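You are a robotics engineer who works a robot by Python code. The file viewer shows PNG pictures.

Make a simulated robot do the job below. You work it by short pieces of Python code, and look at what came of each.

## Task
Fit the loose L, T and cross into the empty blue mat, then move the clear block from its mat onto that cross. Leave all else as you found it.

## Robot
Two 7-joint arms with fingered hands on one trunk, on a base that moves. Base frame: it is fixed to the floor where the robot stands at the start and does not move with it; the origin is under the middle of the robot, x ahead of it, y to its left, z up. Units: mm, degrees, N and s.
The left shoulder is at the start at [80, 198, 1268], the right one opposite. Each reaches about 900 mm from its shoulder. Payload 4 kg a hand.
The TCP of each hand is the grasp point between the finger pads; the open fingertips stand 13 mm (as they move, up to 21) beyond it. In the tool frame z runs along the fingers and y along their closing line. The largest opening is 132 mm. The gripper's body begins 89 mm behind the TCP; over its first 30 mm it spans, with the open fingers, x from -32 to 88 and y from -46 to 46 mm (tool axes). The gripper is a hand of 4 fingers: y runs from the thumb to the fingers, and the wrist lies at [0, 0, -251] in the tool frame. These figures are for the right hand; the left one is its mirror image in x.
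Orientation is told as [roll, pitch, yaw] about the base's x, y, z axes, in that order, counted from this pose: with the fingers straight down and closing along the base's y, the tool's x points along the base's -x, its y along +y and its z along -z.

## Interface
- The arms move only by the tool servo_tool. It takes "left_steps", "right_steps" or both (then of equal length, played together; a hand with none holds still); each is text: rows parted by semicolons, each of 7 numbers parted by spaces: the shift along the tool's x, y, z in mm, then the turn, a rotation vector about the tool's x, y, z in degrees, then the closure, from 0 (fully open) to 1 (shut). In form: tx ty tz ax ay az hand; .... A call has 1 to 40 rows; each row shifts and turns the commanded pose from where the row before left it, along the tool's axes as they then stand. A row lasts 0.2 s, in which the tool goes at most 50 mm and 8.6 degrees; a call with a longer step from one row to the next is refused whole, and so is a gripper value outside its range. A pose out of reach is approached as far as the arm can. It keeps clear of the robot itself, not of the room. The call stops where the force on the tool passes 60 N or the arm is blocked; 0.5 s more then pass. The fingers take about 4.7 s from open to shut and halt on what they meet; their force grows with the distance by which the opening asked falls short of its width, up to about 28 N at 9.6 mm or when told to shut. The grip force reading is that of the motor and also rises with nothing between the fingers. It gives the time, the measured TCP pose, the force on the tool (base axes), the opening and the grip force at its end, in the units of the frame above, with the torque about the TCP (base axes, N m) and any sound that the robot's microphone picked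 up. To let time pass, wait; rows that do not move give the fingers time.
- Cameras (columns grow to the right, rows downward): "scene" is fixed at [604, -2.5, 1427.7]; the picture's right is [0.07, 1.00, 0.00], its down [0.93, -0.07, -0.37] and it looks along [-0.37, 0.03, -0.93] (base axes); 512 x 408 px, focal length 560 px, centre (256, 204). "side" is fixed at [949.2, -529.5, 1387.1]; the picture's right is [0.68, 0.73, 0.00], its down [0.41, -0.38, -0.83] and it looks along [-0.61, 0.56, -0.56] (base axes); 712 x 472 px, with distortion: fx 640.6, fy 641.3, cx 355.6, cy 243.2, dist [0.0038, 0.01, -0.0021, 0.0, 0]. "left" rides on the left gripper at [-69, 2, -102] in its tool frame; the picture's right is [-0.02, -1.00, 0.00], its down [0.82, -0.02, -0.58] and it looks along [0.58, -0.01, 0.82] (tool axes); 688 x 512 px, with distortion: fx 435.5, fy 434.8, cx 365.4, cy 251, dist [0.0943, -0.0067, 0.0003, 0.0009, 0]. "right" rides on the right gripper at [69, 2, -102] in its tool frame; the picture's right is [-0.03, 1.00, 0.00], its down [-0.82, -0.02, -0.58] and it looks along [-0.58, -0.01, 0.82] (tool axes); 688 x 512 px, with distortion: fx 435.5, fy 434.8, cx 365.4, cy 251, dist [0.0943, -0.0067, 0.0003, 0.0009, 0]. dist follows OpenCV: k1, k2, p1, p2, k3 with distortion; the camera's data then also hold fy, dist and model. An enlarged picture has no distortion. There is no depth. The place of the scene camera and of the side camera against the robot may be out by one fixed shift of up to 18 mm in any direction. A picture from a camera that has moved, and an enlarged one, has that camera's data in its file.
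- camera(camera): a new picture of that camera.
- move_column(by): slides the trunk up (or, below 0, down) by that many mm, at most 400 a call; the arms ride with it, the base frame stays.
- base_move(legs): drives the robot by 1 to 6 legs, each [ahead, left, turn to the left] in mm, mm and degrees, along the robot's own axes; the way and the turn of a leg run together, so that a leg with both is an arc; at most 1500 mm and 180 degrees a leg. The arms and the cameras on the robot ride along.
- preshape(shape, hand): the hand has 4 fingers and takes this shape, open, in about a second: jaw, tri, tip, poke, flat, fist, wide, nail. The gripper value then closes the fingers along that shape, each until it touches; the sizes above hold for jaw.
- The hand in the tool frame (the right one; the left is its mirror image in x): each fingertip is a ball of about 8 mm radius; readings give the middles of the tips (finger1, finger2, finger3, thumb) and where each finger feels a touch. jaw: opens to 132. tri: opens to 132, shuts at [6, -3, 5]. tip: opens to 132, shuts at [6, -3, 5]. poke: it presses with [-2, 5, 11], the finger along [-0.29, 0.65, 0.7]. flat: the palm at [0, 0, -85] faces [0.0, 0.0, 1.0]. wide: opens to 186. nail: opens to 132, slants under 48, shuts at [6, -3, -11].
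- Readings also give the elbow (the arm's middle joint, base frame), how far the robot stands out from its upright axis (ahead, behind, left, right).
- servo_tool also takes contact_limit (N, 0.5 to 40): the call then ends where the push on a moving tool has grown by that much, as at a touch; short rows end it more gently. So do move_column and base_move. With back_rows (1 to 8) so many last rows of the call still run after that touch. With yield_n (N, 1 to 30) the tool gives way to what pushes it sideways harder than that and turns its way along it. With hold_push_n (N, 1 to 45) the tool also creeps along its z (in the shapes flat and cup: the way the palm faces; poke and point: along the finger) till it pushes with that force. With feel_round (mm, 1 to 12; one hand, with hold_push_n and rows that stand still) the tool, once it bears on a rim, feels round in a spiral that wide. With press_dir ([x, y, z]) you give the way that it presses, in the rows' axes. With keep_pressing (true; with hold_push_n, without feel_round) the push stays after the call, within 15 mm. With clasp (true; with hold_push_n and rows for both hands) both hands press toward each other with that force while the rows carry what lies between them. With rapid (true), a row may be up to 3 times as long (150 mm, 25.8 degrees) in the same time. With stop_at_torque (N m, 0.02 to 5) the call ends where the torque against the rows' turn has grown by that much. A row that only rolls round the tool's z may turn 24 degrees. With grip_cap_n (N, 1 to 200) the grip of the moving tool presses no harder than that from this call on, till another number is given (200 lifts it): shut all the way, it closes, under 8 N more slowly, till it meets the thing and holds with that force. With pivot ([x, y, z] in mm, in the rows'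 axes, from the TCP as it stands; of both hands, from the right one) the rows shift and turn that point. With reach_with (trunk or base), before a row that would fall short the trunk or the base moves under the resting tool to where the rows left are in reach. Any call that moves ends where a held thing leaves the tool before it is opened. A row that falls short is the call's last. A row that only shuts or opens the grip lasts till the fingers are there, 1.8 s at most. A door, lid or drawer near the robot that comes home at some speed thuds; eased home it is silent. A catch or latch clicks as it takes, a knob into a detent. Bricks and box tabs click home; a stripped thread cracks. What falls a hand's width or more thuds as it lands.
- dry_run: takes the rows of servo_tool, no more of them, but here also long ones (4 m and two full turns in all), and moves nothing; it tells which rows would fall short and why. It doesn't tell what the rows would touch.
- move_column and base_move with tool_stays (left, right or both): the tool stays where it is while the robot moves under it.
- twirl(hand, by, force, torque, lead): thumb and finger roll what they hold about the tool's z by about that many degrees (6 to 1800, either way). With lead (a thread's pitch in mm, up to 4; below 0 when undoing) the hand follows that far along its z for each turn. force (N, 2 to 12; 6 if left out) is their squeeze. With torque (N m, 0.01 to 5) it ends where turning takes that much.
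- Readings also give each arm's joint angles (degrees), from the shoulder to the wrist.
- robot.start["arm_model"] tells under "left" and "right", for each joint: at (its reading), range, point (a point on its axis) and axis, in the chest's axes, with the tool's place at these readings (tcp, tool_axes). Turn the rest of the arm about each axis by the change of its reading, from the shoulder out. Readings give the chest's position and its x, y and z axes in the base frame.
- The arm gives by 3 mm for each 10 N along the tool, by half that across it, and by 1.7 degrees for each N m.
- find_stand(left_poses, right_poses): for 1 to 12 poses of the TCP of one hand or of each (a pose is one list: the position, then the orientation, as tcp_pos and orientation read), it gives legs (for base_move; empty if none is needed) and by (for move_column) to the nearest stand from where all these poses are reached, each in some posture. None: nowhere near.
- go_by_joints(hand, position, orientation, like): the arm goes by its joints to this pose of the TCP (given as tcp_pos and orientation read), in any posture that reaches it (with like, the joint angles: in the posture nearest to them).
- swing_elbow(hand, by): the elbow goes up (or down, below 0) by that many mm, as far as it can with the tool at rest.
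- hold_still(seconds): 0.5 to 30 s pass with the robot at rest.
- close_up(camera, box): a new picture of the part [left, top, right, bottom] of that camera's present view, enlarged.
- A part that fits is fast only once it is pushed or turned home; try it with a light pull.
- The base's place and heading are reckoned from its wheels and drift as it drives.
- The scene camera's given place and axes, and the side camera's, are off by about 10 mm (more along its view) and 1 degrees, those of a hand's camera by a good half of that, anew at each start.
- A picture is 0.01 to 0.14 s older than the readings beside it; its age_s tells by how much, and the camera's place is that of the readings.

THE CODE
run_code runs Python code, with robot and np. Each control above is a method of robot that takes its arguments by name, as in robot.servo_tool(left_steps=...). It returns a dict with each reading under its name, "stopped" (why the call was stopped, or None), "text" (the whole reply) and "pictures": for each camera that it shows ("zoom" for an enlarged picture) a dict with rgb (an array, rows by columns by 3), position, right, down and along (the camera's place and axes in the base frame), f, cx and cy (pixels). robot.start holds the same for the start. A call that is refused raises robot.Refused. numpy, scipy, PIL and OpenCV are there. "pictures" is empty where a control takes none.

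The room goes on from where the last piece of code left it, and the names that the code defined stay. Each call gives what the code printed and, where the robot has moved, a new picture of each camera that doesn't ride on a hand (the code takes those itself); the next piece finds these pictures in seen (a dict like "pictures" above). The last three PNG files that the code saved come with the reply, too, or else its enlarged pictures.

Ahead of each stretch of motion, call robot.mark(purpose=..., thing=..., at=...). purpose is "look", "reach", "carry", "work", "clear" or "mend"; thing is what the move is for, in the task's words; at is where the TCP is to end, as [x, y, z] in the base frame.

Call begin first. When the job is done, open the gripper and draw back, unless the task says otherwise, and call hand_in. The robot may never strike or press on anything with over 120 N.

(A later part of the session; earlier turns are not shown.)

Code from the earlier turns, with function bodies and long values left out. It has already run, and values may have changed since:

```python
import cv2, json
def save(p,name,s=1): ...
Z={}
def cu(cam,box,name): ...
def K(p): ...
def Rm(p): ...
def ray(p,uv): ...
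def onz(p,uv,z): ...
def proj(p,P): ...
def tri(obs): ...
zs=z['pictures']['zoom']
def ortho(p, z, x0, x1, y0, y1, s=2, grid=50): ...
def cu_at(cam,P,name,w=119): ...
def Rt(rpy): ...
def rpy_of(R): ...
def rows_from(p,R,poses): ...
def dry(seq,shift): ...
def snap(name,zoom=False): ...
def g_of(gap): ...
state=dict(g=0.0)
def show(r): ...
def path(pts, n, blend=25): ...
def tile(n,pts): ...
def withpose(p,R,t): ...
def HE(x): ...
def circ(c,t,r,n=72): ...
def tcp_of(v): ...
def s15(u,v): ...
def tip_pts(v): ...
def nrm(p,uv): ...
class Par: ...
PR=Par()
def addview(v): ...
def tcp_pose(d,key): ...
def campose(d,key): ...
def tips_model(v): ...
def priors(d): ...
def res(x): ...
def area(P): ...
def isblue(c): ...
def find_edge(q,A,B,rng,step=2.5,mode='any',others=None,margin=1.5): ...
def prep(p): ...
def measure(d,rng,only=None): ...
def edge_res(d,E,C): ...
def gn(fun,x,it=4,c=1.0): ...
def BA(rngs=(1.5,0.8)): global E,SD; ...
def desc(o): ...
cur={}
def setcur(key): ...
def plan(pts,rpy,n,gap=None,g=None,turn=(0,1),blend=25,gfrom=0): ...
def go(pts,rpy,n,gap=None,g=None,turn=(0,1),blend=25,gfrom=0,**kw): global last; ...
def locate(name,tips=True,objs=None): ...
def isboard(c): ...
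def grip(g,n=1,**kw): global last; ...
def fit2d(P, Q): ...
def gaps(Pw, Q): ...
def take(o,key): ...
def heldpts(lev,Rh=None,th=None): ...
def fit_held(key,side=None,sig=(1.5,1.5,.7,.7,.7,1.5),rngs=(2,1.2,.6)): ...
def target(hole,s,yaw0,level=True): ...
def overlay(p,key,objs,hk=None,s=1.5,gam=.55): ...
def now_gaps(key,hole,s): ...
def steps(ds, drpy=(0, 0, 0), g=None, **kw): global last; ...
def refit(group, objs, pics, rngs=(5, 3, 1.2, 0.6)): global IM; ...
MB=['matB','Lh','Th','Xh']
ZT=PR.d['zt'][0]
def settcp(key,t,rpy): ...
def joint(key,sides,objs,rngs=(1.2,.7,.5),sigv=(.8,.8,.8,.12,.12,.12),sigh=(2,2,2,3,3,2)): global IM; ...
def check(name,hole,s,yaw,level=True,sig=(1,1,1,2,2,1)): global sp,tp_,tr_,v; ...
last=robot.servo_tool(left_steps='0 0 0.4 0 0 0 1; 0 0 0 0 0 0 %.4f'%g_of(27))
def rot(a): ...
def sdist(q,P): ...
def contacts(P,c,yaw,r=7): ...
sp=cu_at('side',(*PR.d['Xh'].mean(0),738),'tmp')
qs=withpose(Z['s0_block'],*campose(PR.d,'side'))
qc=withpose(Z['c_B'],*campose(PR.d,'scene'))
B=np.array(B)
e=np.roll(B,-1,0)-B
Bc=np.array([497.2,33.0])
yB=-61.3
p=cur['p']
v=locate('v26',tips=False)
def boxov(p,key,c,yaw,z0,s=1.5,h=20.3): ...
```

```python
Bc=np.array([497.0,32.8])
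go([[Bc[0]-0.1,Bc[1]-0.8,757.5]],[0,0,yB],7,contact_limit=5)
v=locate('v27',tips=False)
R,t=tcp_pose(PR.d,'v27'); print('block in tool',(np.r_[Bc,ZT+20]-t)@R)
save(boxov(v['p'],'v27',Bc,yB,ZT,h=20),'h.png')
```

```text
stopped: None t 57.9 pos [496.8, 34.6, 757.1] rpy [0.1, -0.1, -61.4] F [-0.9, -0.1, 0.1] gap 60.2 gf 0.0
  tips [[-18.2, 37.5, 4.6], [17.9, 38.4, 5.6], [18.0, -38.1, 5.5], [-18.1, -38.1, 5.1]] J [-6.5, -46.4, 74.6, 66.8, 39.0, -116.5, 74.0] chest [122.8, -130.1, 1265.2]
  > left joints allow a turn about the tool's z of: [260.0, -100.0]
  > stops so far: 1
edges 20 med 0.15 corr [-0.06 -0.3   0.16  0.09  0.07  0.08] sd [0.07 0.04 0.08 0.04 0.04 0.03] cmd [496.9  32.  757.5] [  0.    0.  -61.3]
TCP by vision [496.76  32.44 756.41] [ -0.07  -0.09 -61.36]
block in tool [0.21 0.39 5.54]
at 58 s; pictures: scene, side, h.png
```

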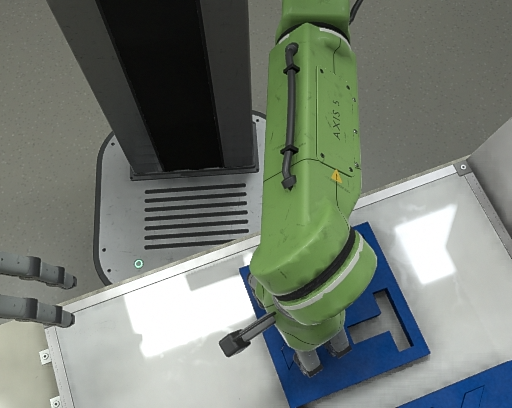

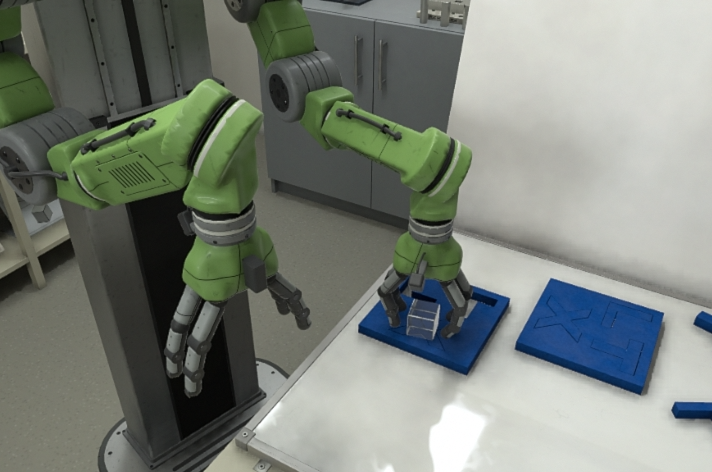

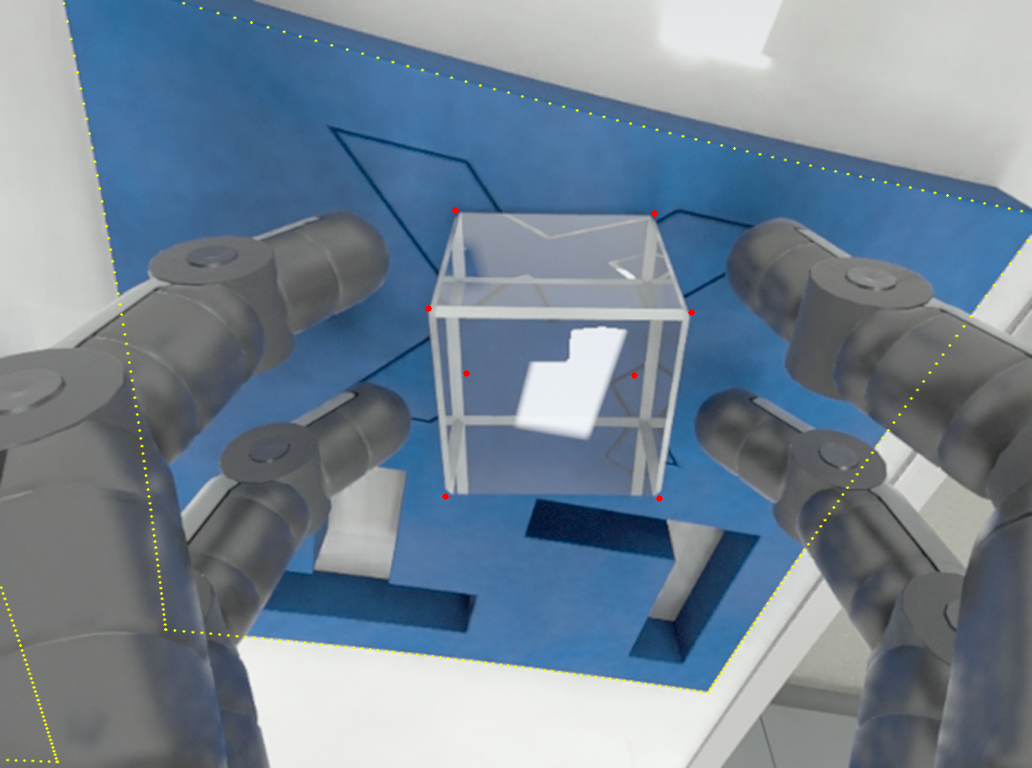

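```python
grip(1.0,1,grip_cap_n=10)
v=snap('v28'); save(boxov(v['p'],'v27',Bc,yB,ZT,h=20),'h.png')
save(boxov(cu_at('side',(*Bc,750),'tmp'),'side',Bc,yB,ZT,h=20),'s.png')
```

```text
stopped: None t 59.5 pos [496.8, 34.7, 757.2] rpy [0.1, 0.0, -61.4] F [-0.4, -0.7, -0.4] gap 34.8 gf 10.2
  tips [[-17.9, 26.3, 5.1], [17.5, 26.2, 5.6], [18.4, -24.8, 5.6], [-17.1, -25.7, 4.5]] J [-6.5, -46.5, 74.6, 66.9, 39.0, -116.5, 74.0] chest [122.9, -130.1, 1265.1]
  > left_mean force: [-0.38, -0.11, 0.13]
  > left_touch: [[-18.0, 20.6, 5.6], [19.1, 21.1, 5.0], [18.0, -19.2, 5.4], [-18.7, -18.6, 5.5]]
  > left joints allow a turn about the tool's z of: [260.0, -100.0]
  > stops so far: 1
at 60 s; pictures: scene, side, h.png, s.png
```

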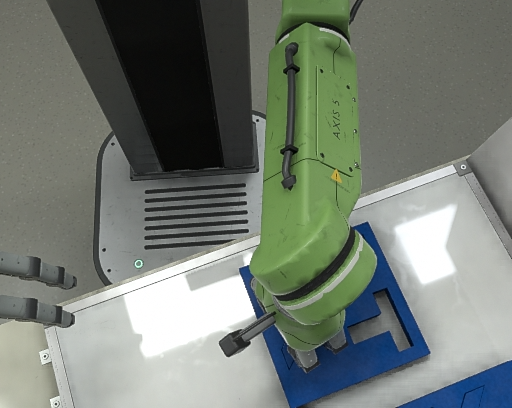

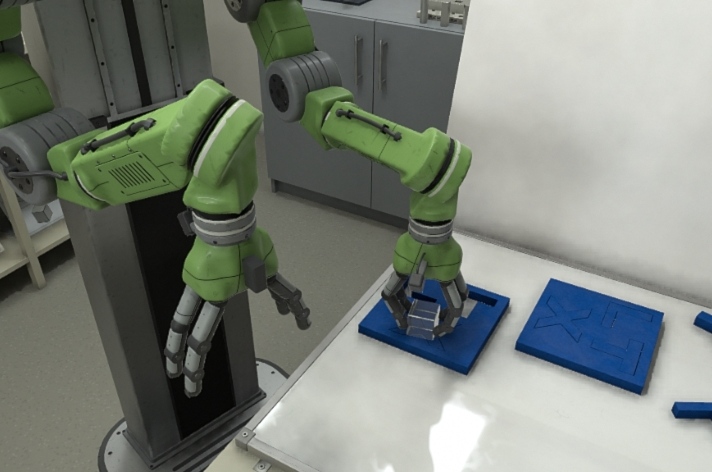

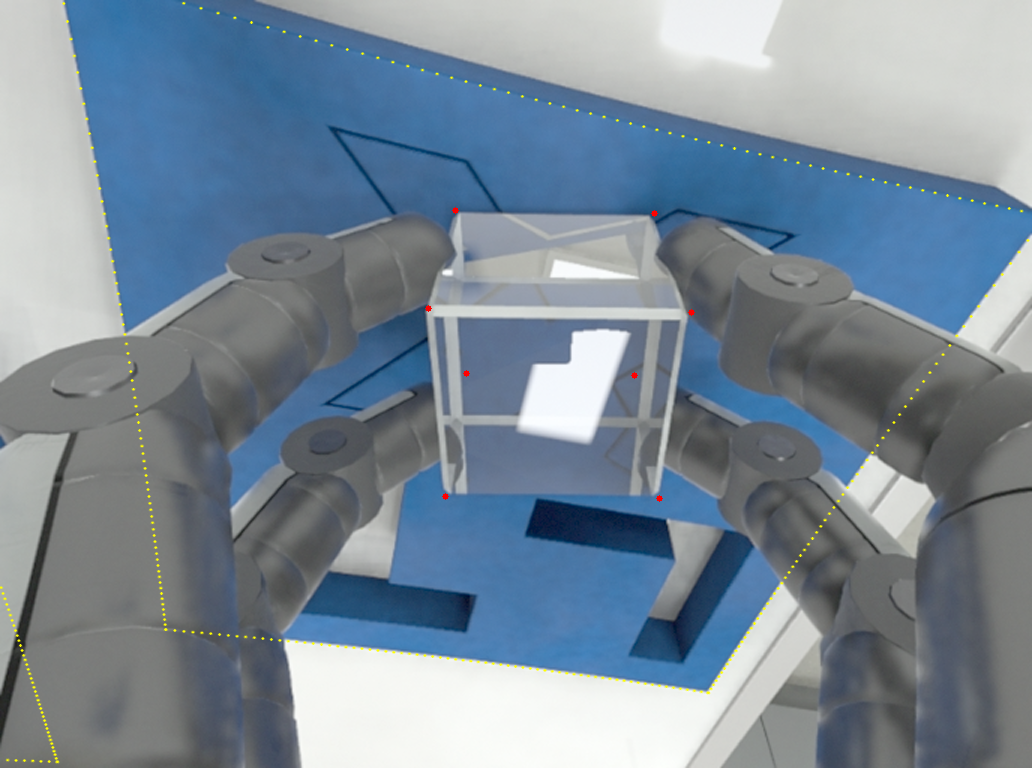

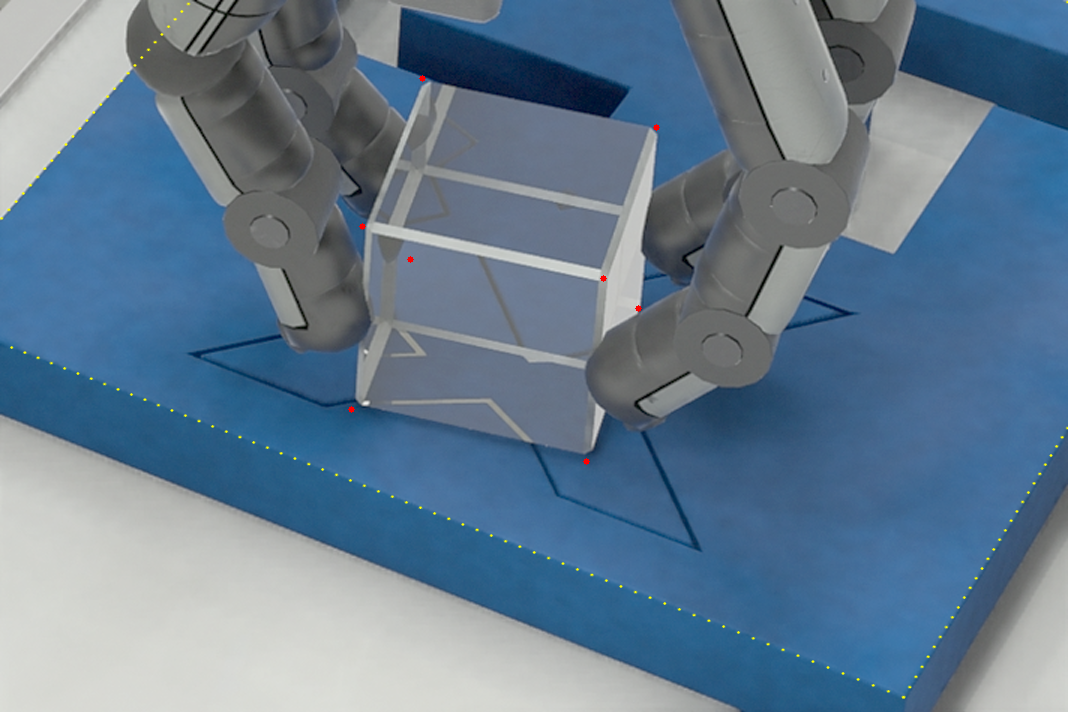

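```python
Xc=PR.d['Xh'].mean(0)-[0.5,0.8]; p=cur['p']
robot.mark(purpose='carry',thing='clear block',at=[*Xc,756])
go([[p[0],p[1],788],[*Xc,788],[*Xc,763]],[0,0,-73],14,turn=(.15,.85),blend=18)
if not last['stopped']:
    go([[*Xc,754.5]],[0,0,-73],5,contact_limit=2.5)
static=['matB']
v=snap('v29'); 
save(boxov(cu_at('side',(*Xc,750),'tmp'),'side',PR.d['Xh'].mean(0),-73,ZT,h=20),'s.png')
```

```text
stopped: None t 62.8 pos [628.1, 214.1, 762.7] rpy [-0.2, 0.4, -72.7] F [-0.1, 0.1, -1.3] gap 35.0 gf 9.6
  tips [[-17.9, 26.3, 5.1], [17.5, 26.2, 5.6], [18.4, -24.8, 5.6], [-17.1, -25.7, 4.5]] J [18.8, -4.0, 55.7, 43.9, 39.4, -117.8, 37.9] chest [124.0, -129.3, 1264.3]
  > left_touch: [[-18.1, 21.4, 5.0], [17.7, 21.1, 4.6], [17.9, -19.5, 4.9], [-18.3, -18.7, 5.0]]
  > left joints allow a turn about the tool's z of: [220.0, -140.0]
  > stops so far: 1
stopped: stopped in row 5 (left hand): the force on the tool changed by as much as was asked; the commanded pose now lies on the row's line, as far along as the tool got t 64.4 pos [626.7, 214.0, 757.7] rpy [-0.2, 0.4, -72.7] F [-0.1, -0.1, -0.5] gap 35.2 gf 10.6
  tips [[-17.9, 26.3, 5.1], [17.5, 26.2, 5.6], [18.4, -24.8, 5.6], [-17.1, -25.7, 4.5]] J [18.8, -3.7, 54.8, 43.7, 38.7, -116.5, 37.2] chest [124.0, -129.4, 1264.3]
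  > left_touch: [[-19.1, 21.5, 5.4], [18.6, 21.1, 5.9], [17.2, -19.2, 4.9], [-17.9, -19.1, 4.9]]
  > left joints allow a turn about the tool's z of: [210.0, -140.0]
  > stops so far: 1
  > stopped in row 5 (left hand): the force on the tool changed by as much as was asked; the commanded pose now lies on the row's line, as far along as the tool got
at 64 s; pictures: scene, side, h.png, s.png
```

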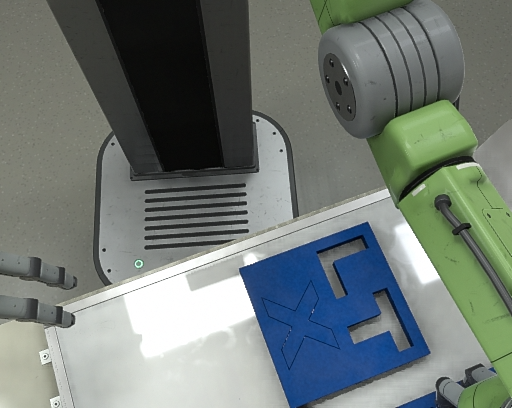

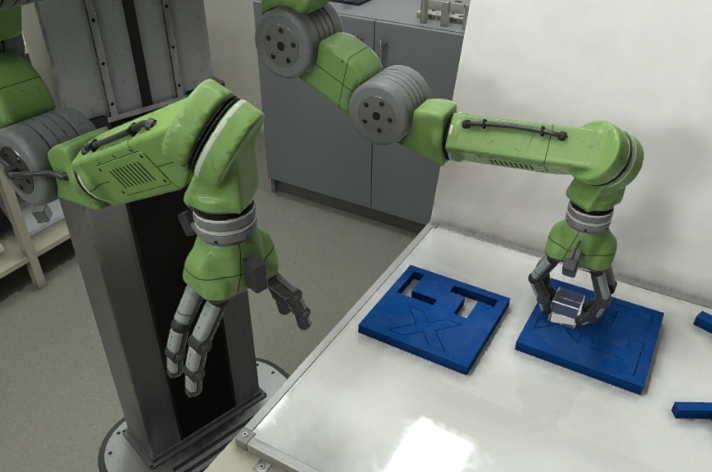

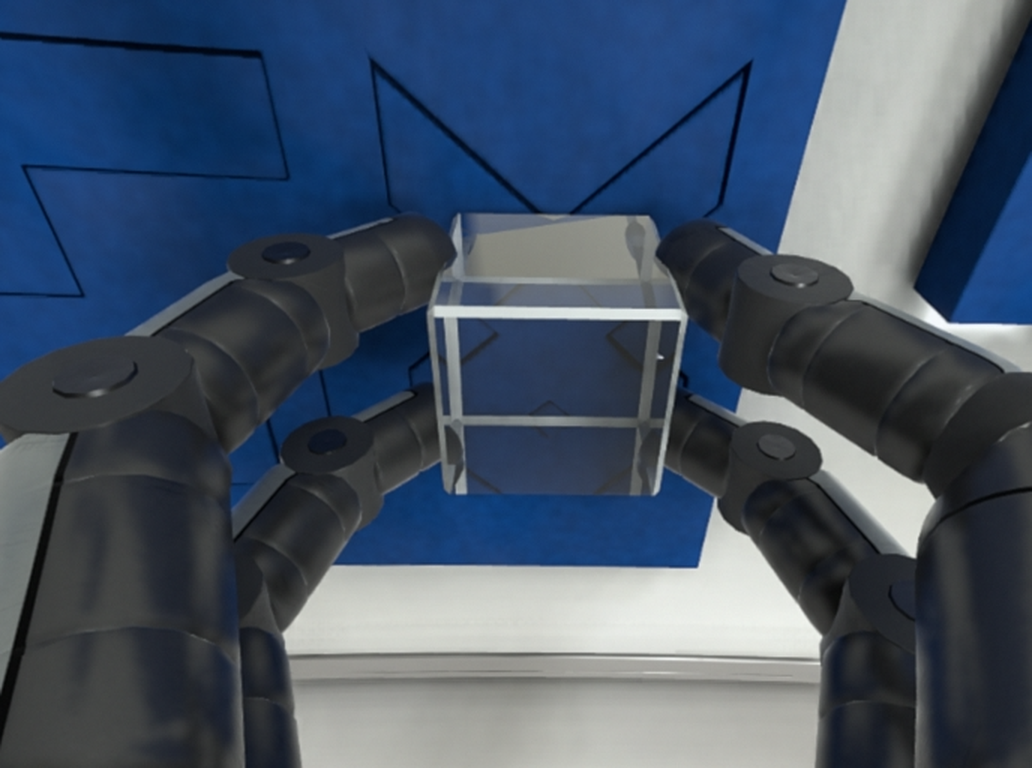

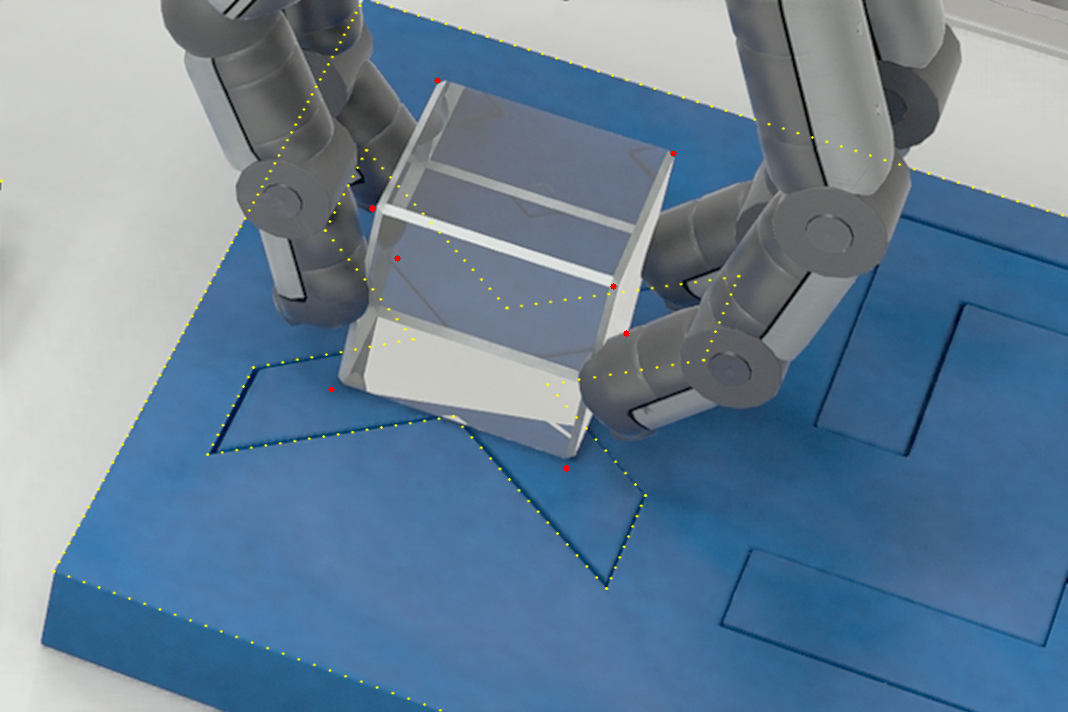

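```python
robot.mark(purpose='clear',thing='clear block',at=[550,140,880])
p=cur['p']; state['g']=g_of(62)
rows,g1=plan([[p[0],p[1],850],[550,140,880]],[0,0,-73],10,blend=35)
last=robot.servo_tool(left_steps='0 0 0 0 0 0 %.4f; '%g1+rows); show(last)
save(boxov(cu_at('side',(660,235,735),'fin',w=190),'side',PR.d['Xh'].mean(0),-73,ZT,h=20),'s.png')
save((255*(Z['fin']['rgb']/255.)**.6).astype(np.uint8),'s2.png',1.5)
ze=robot.close_up(camera='side',box=[340,220,712,472])['pictures']['zoom']
save(np.vstack([zs['rgb'],ze['rgb']]),'cmp.png')
```

```text
stopped: None t 68.3 pos [549.8, 139.6, 878.3] rpy [0.0, 0.3, -72.8] F [0.0, 0.2, 0.8] gap 61.4 gf 0.1
  tips [[-18.1, 39.0, 6.2], [18.2, 38.3, 4.5], [17.7, -39.2, 5.3], [-17.3, -40.1, 5.4]] J [11.2, -35.8, 88.6, 58.3, 56.9, -144.4, 63.0] chest [123.3, -129.8, 1263.4]
  > left joints allow a turn about the tool's z of: [250.0, -110.0]
  > stops so far: 1
at 68 s; pictures: scene, side, s.png, s2.png, cmp.png
```

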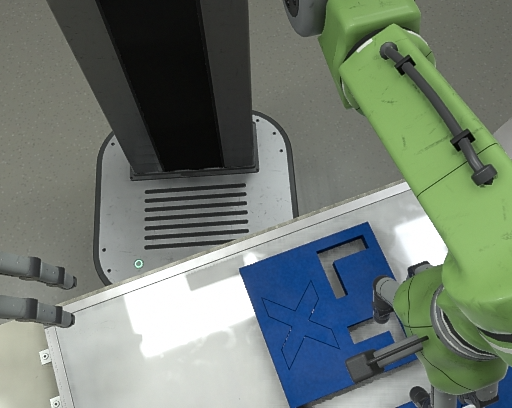

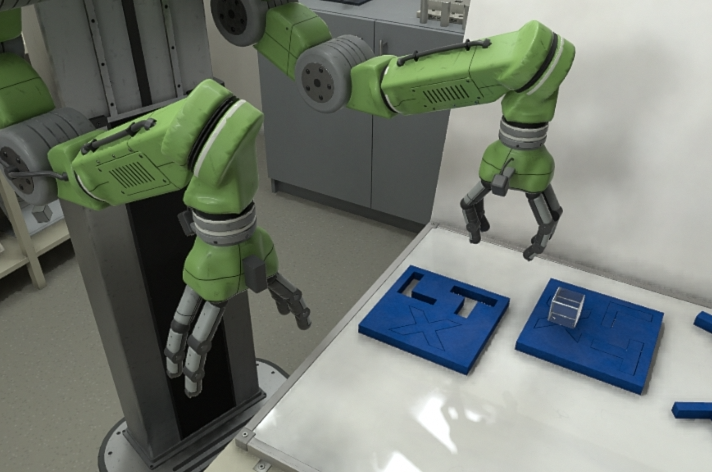

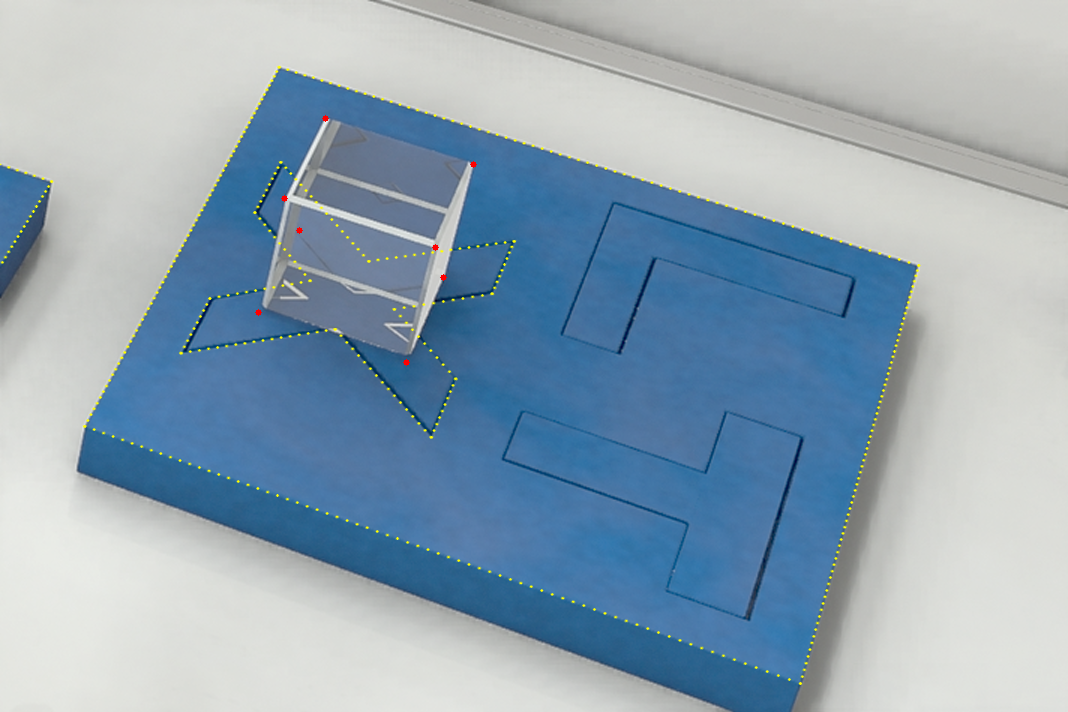

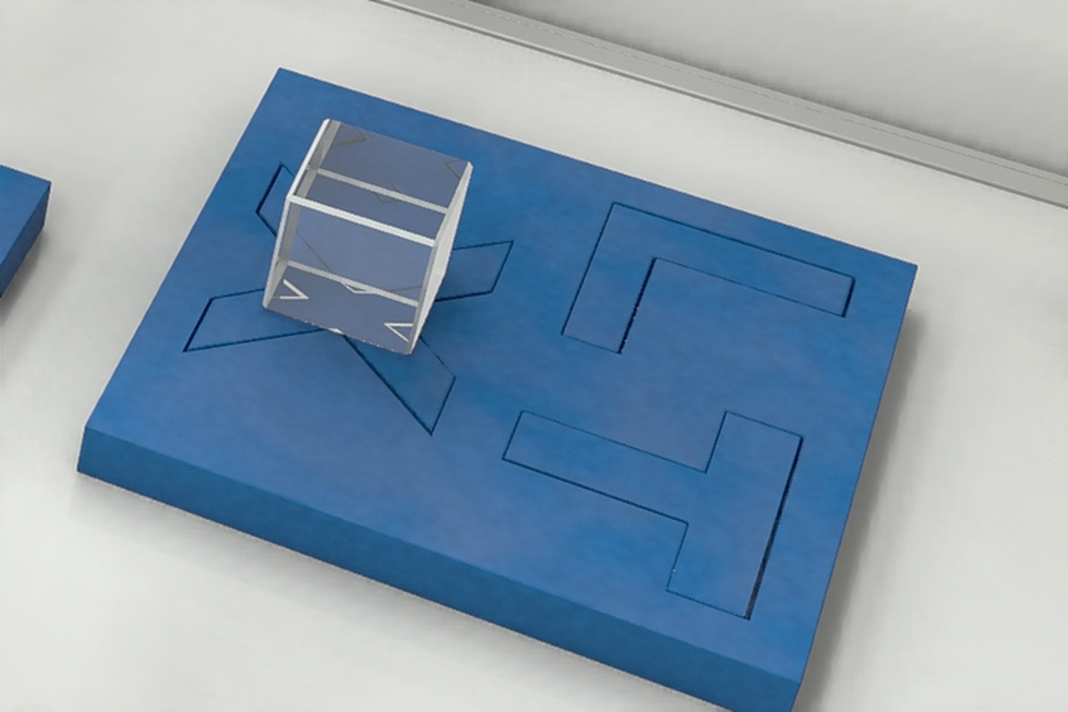

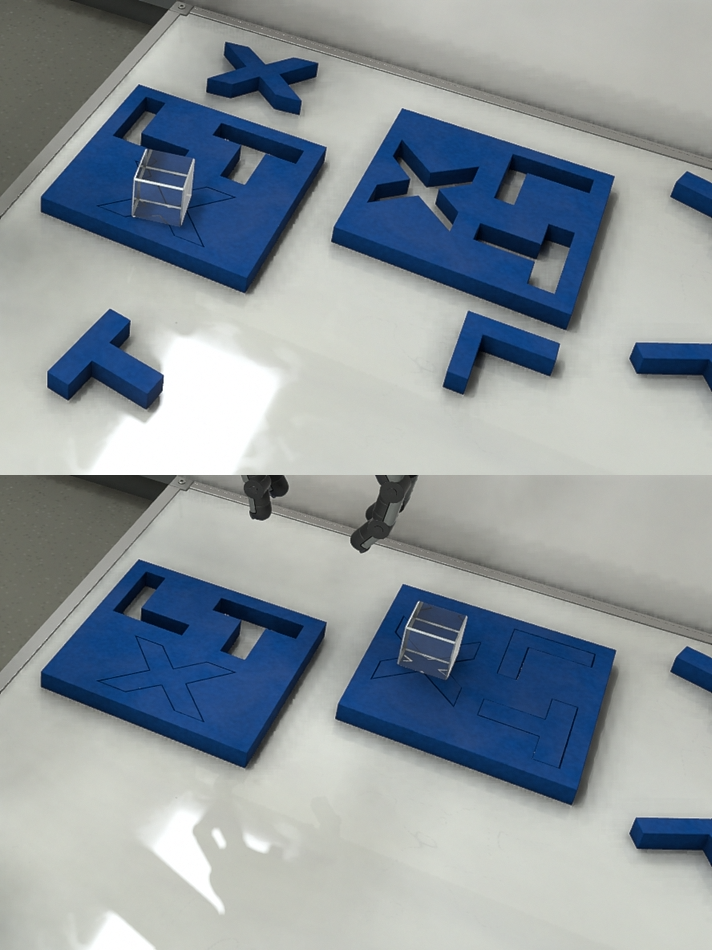

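Request:
hand_in()

```text
Handed in.
```

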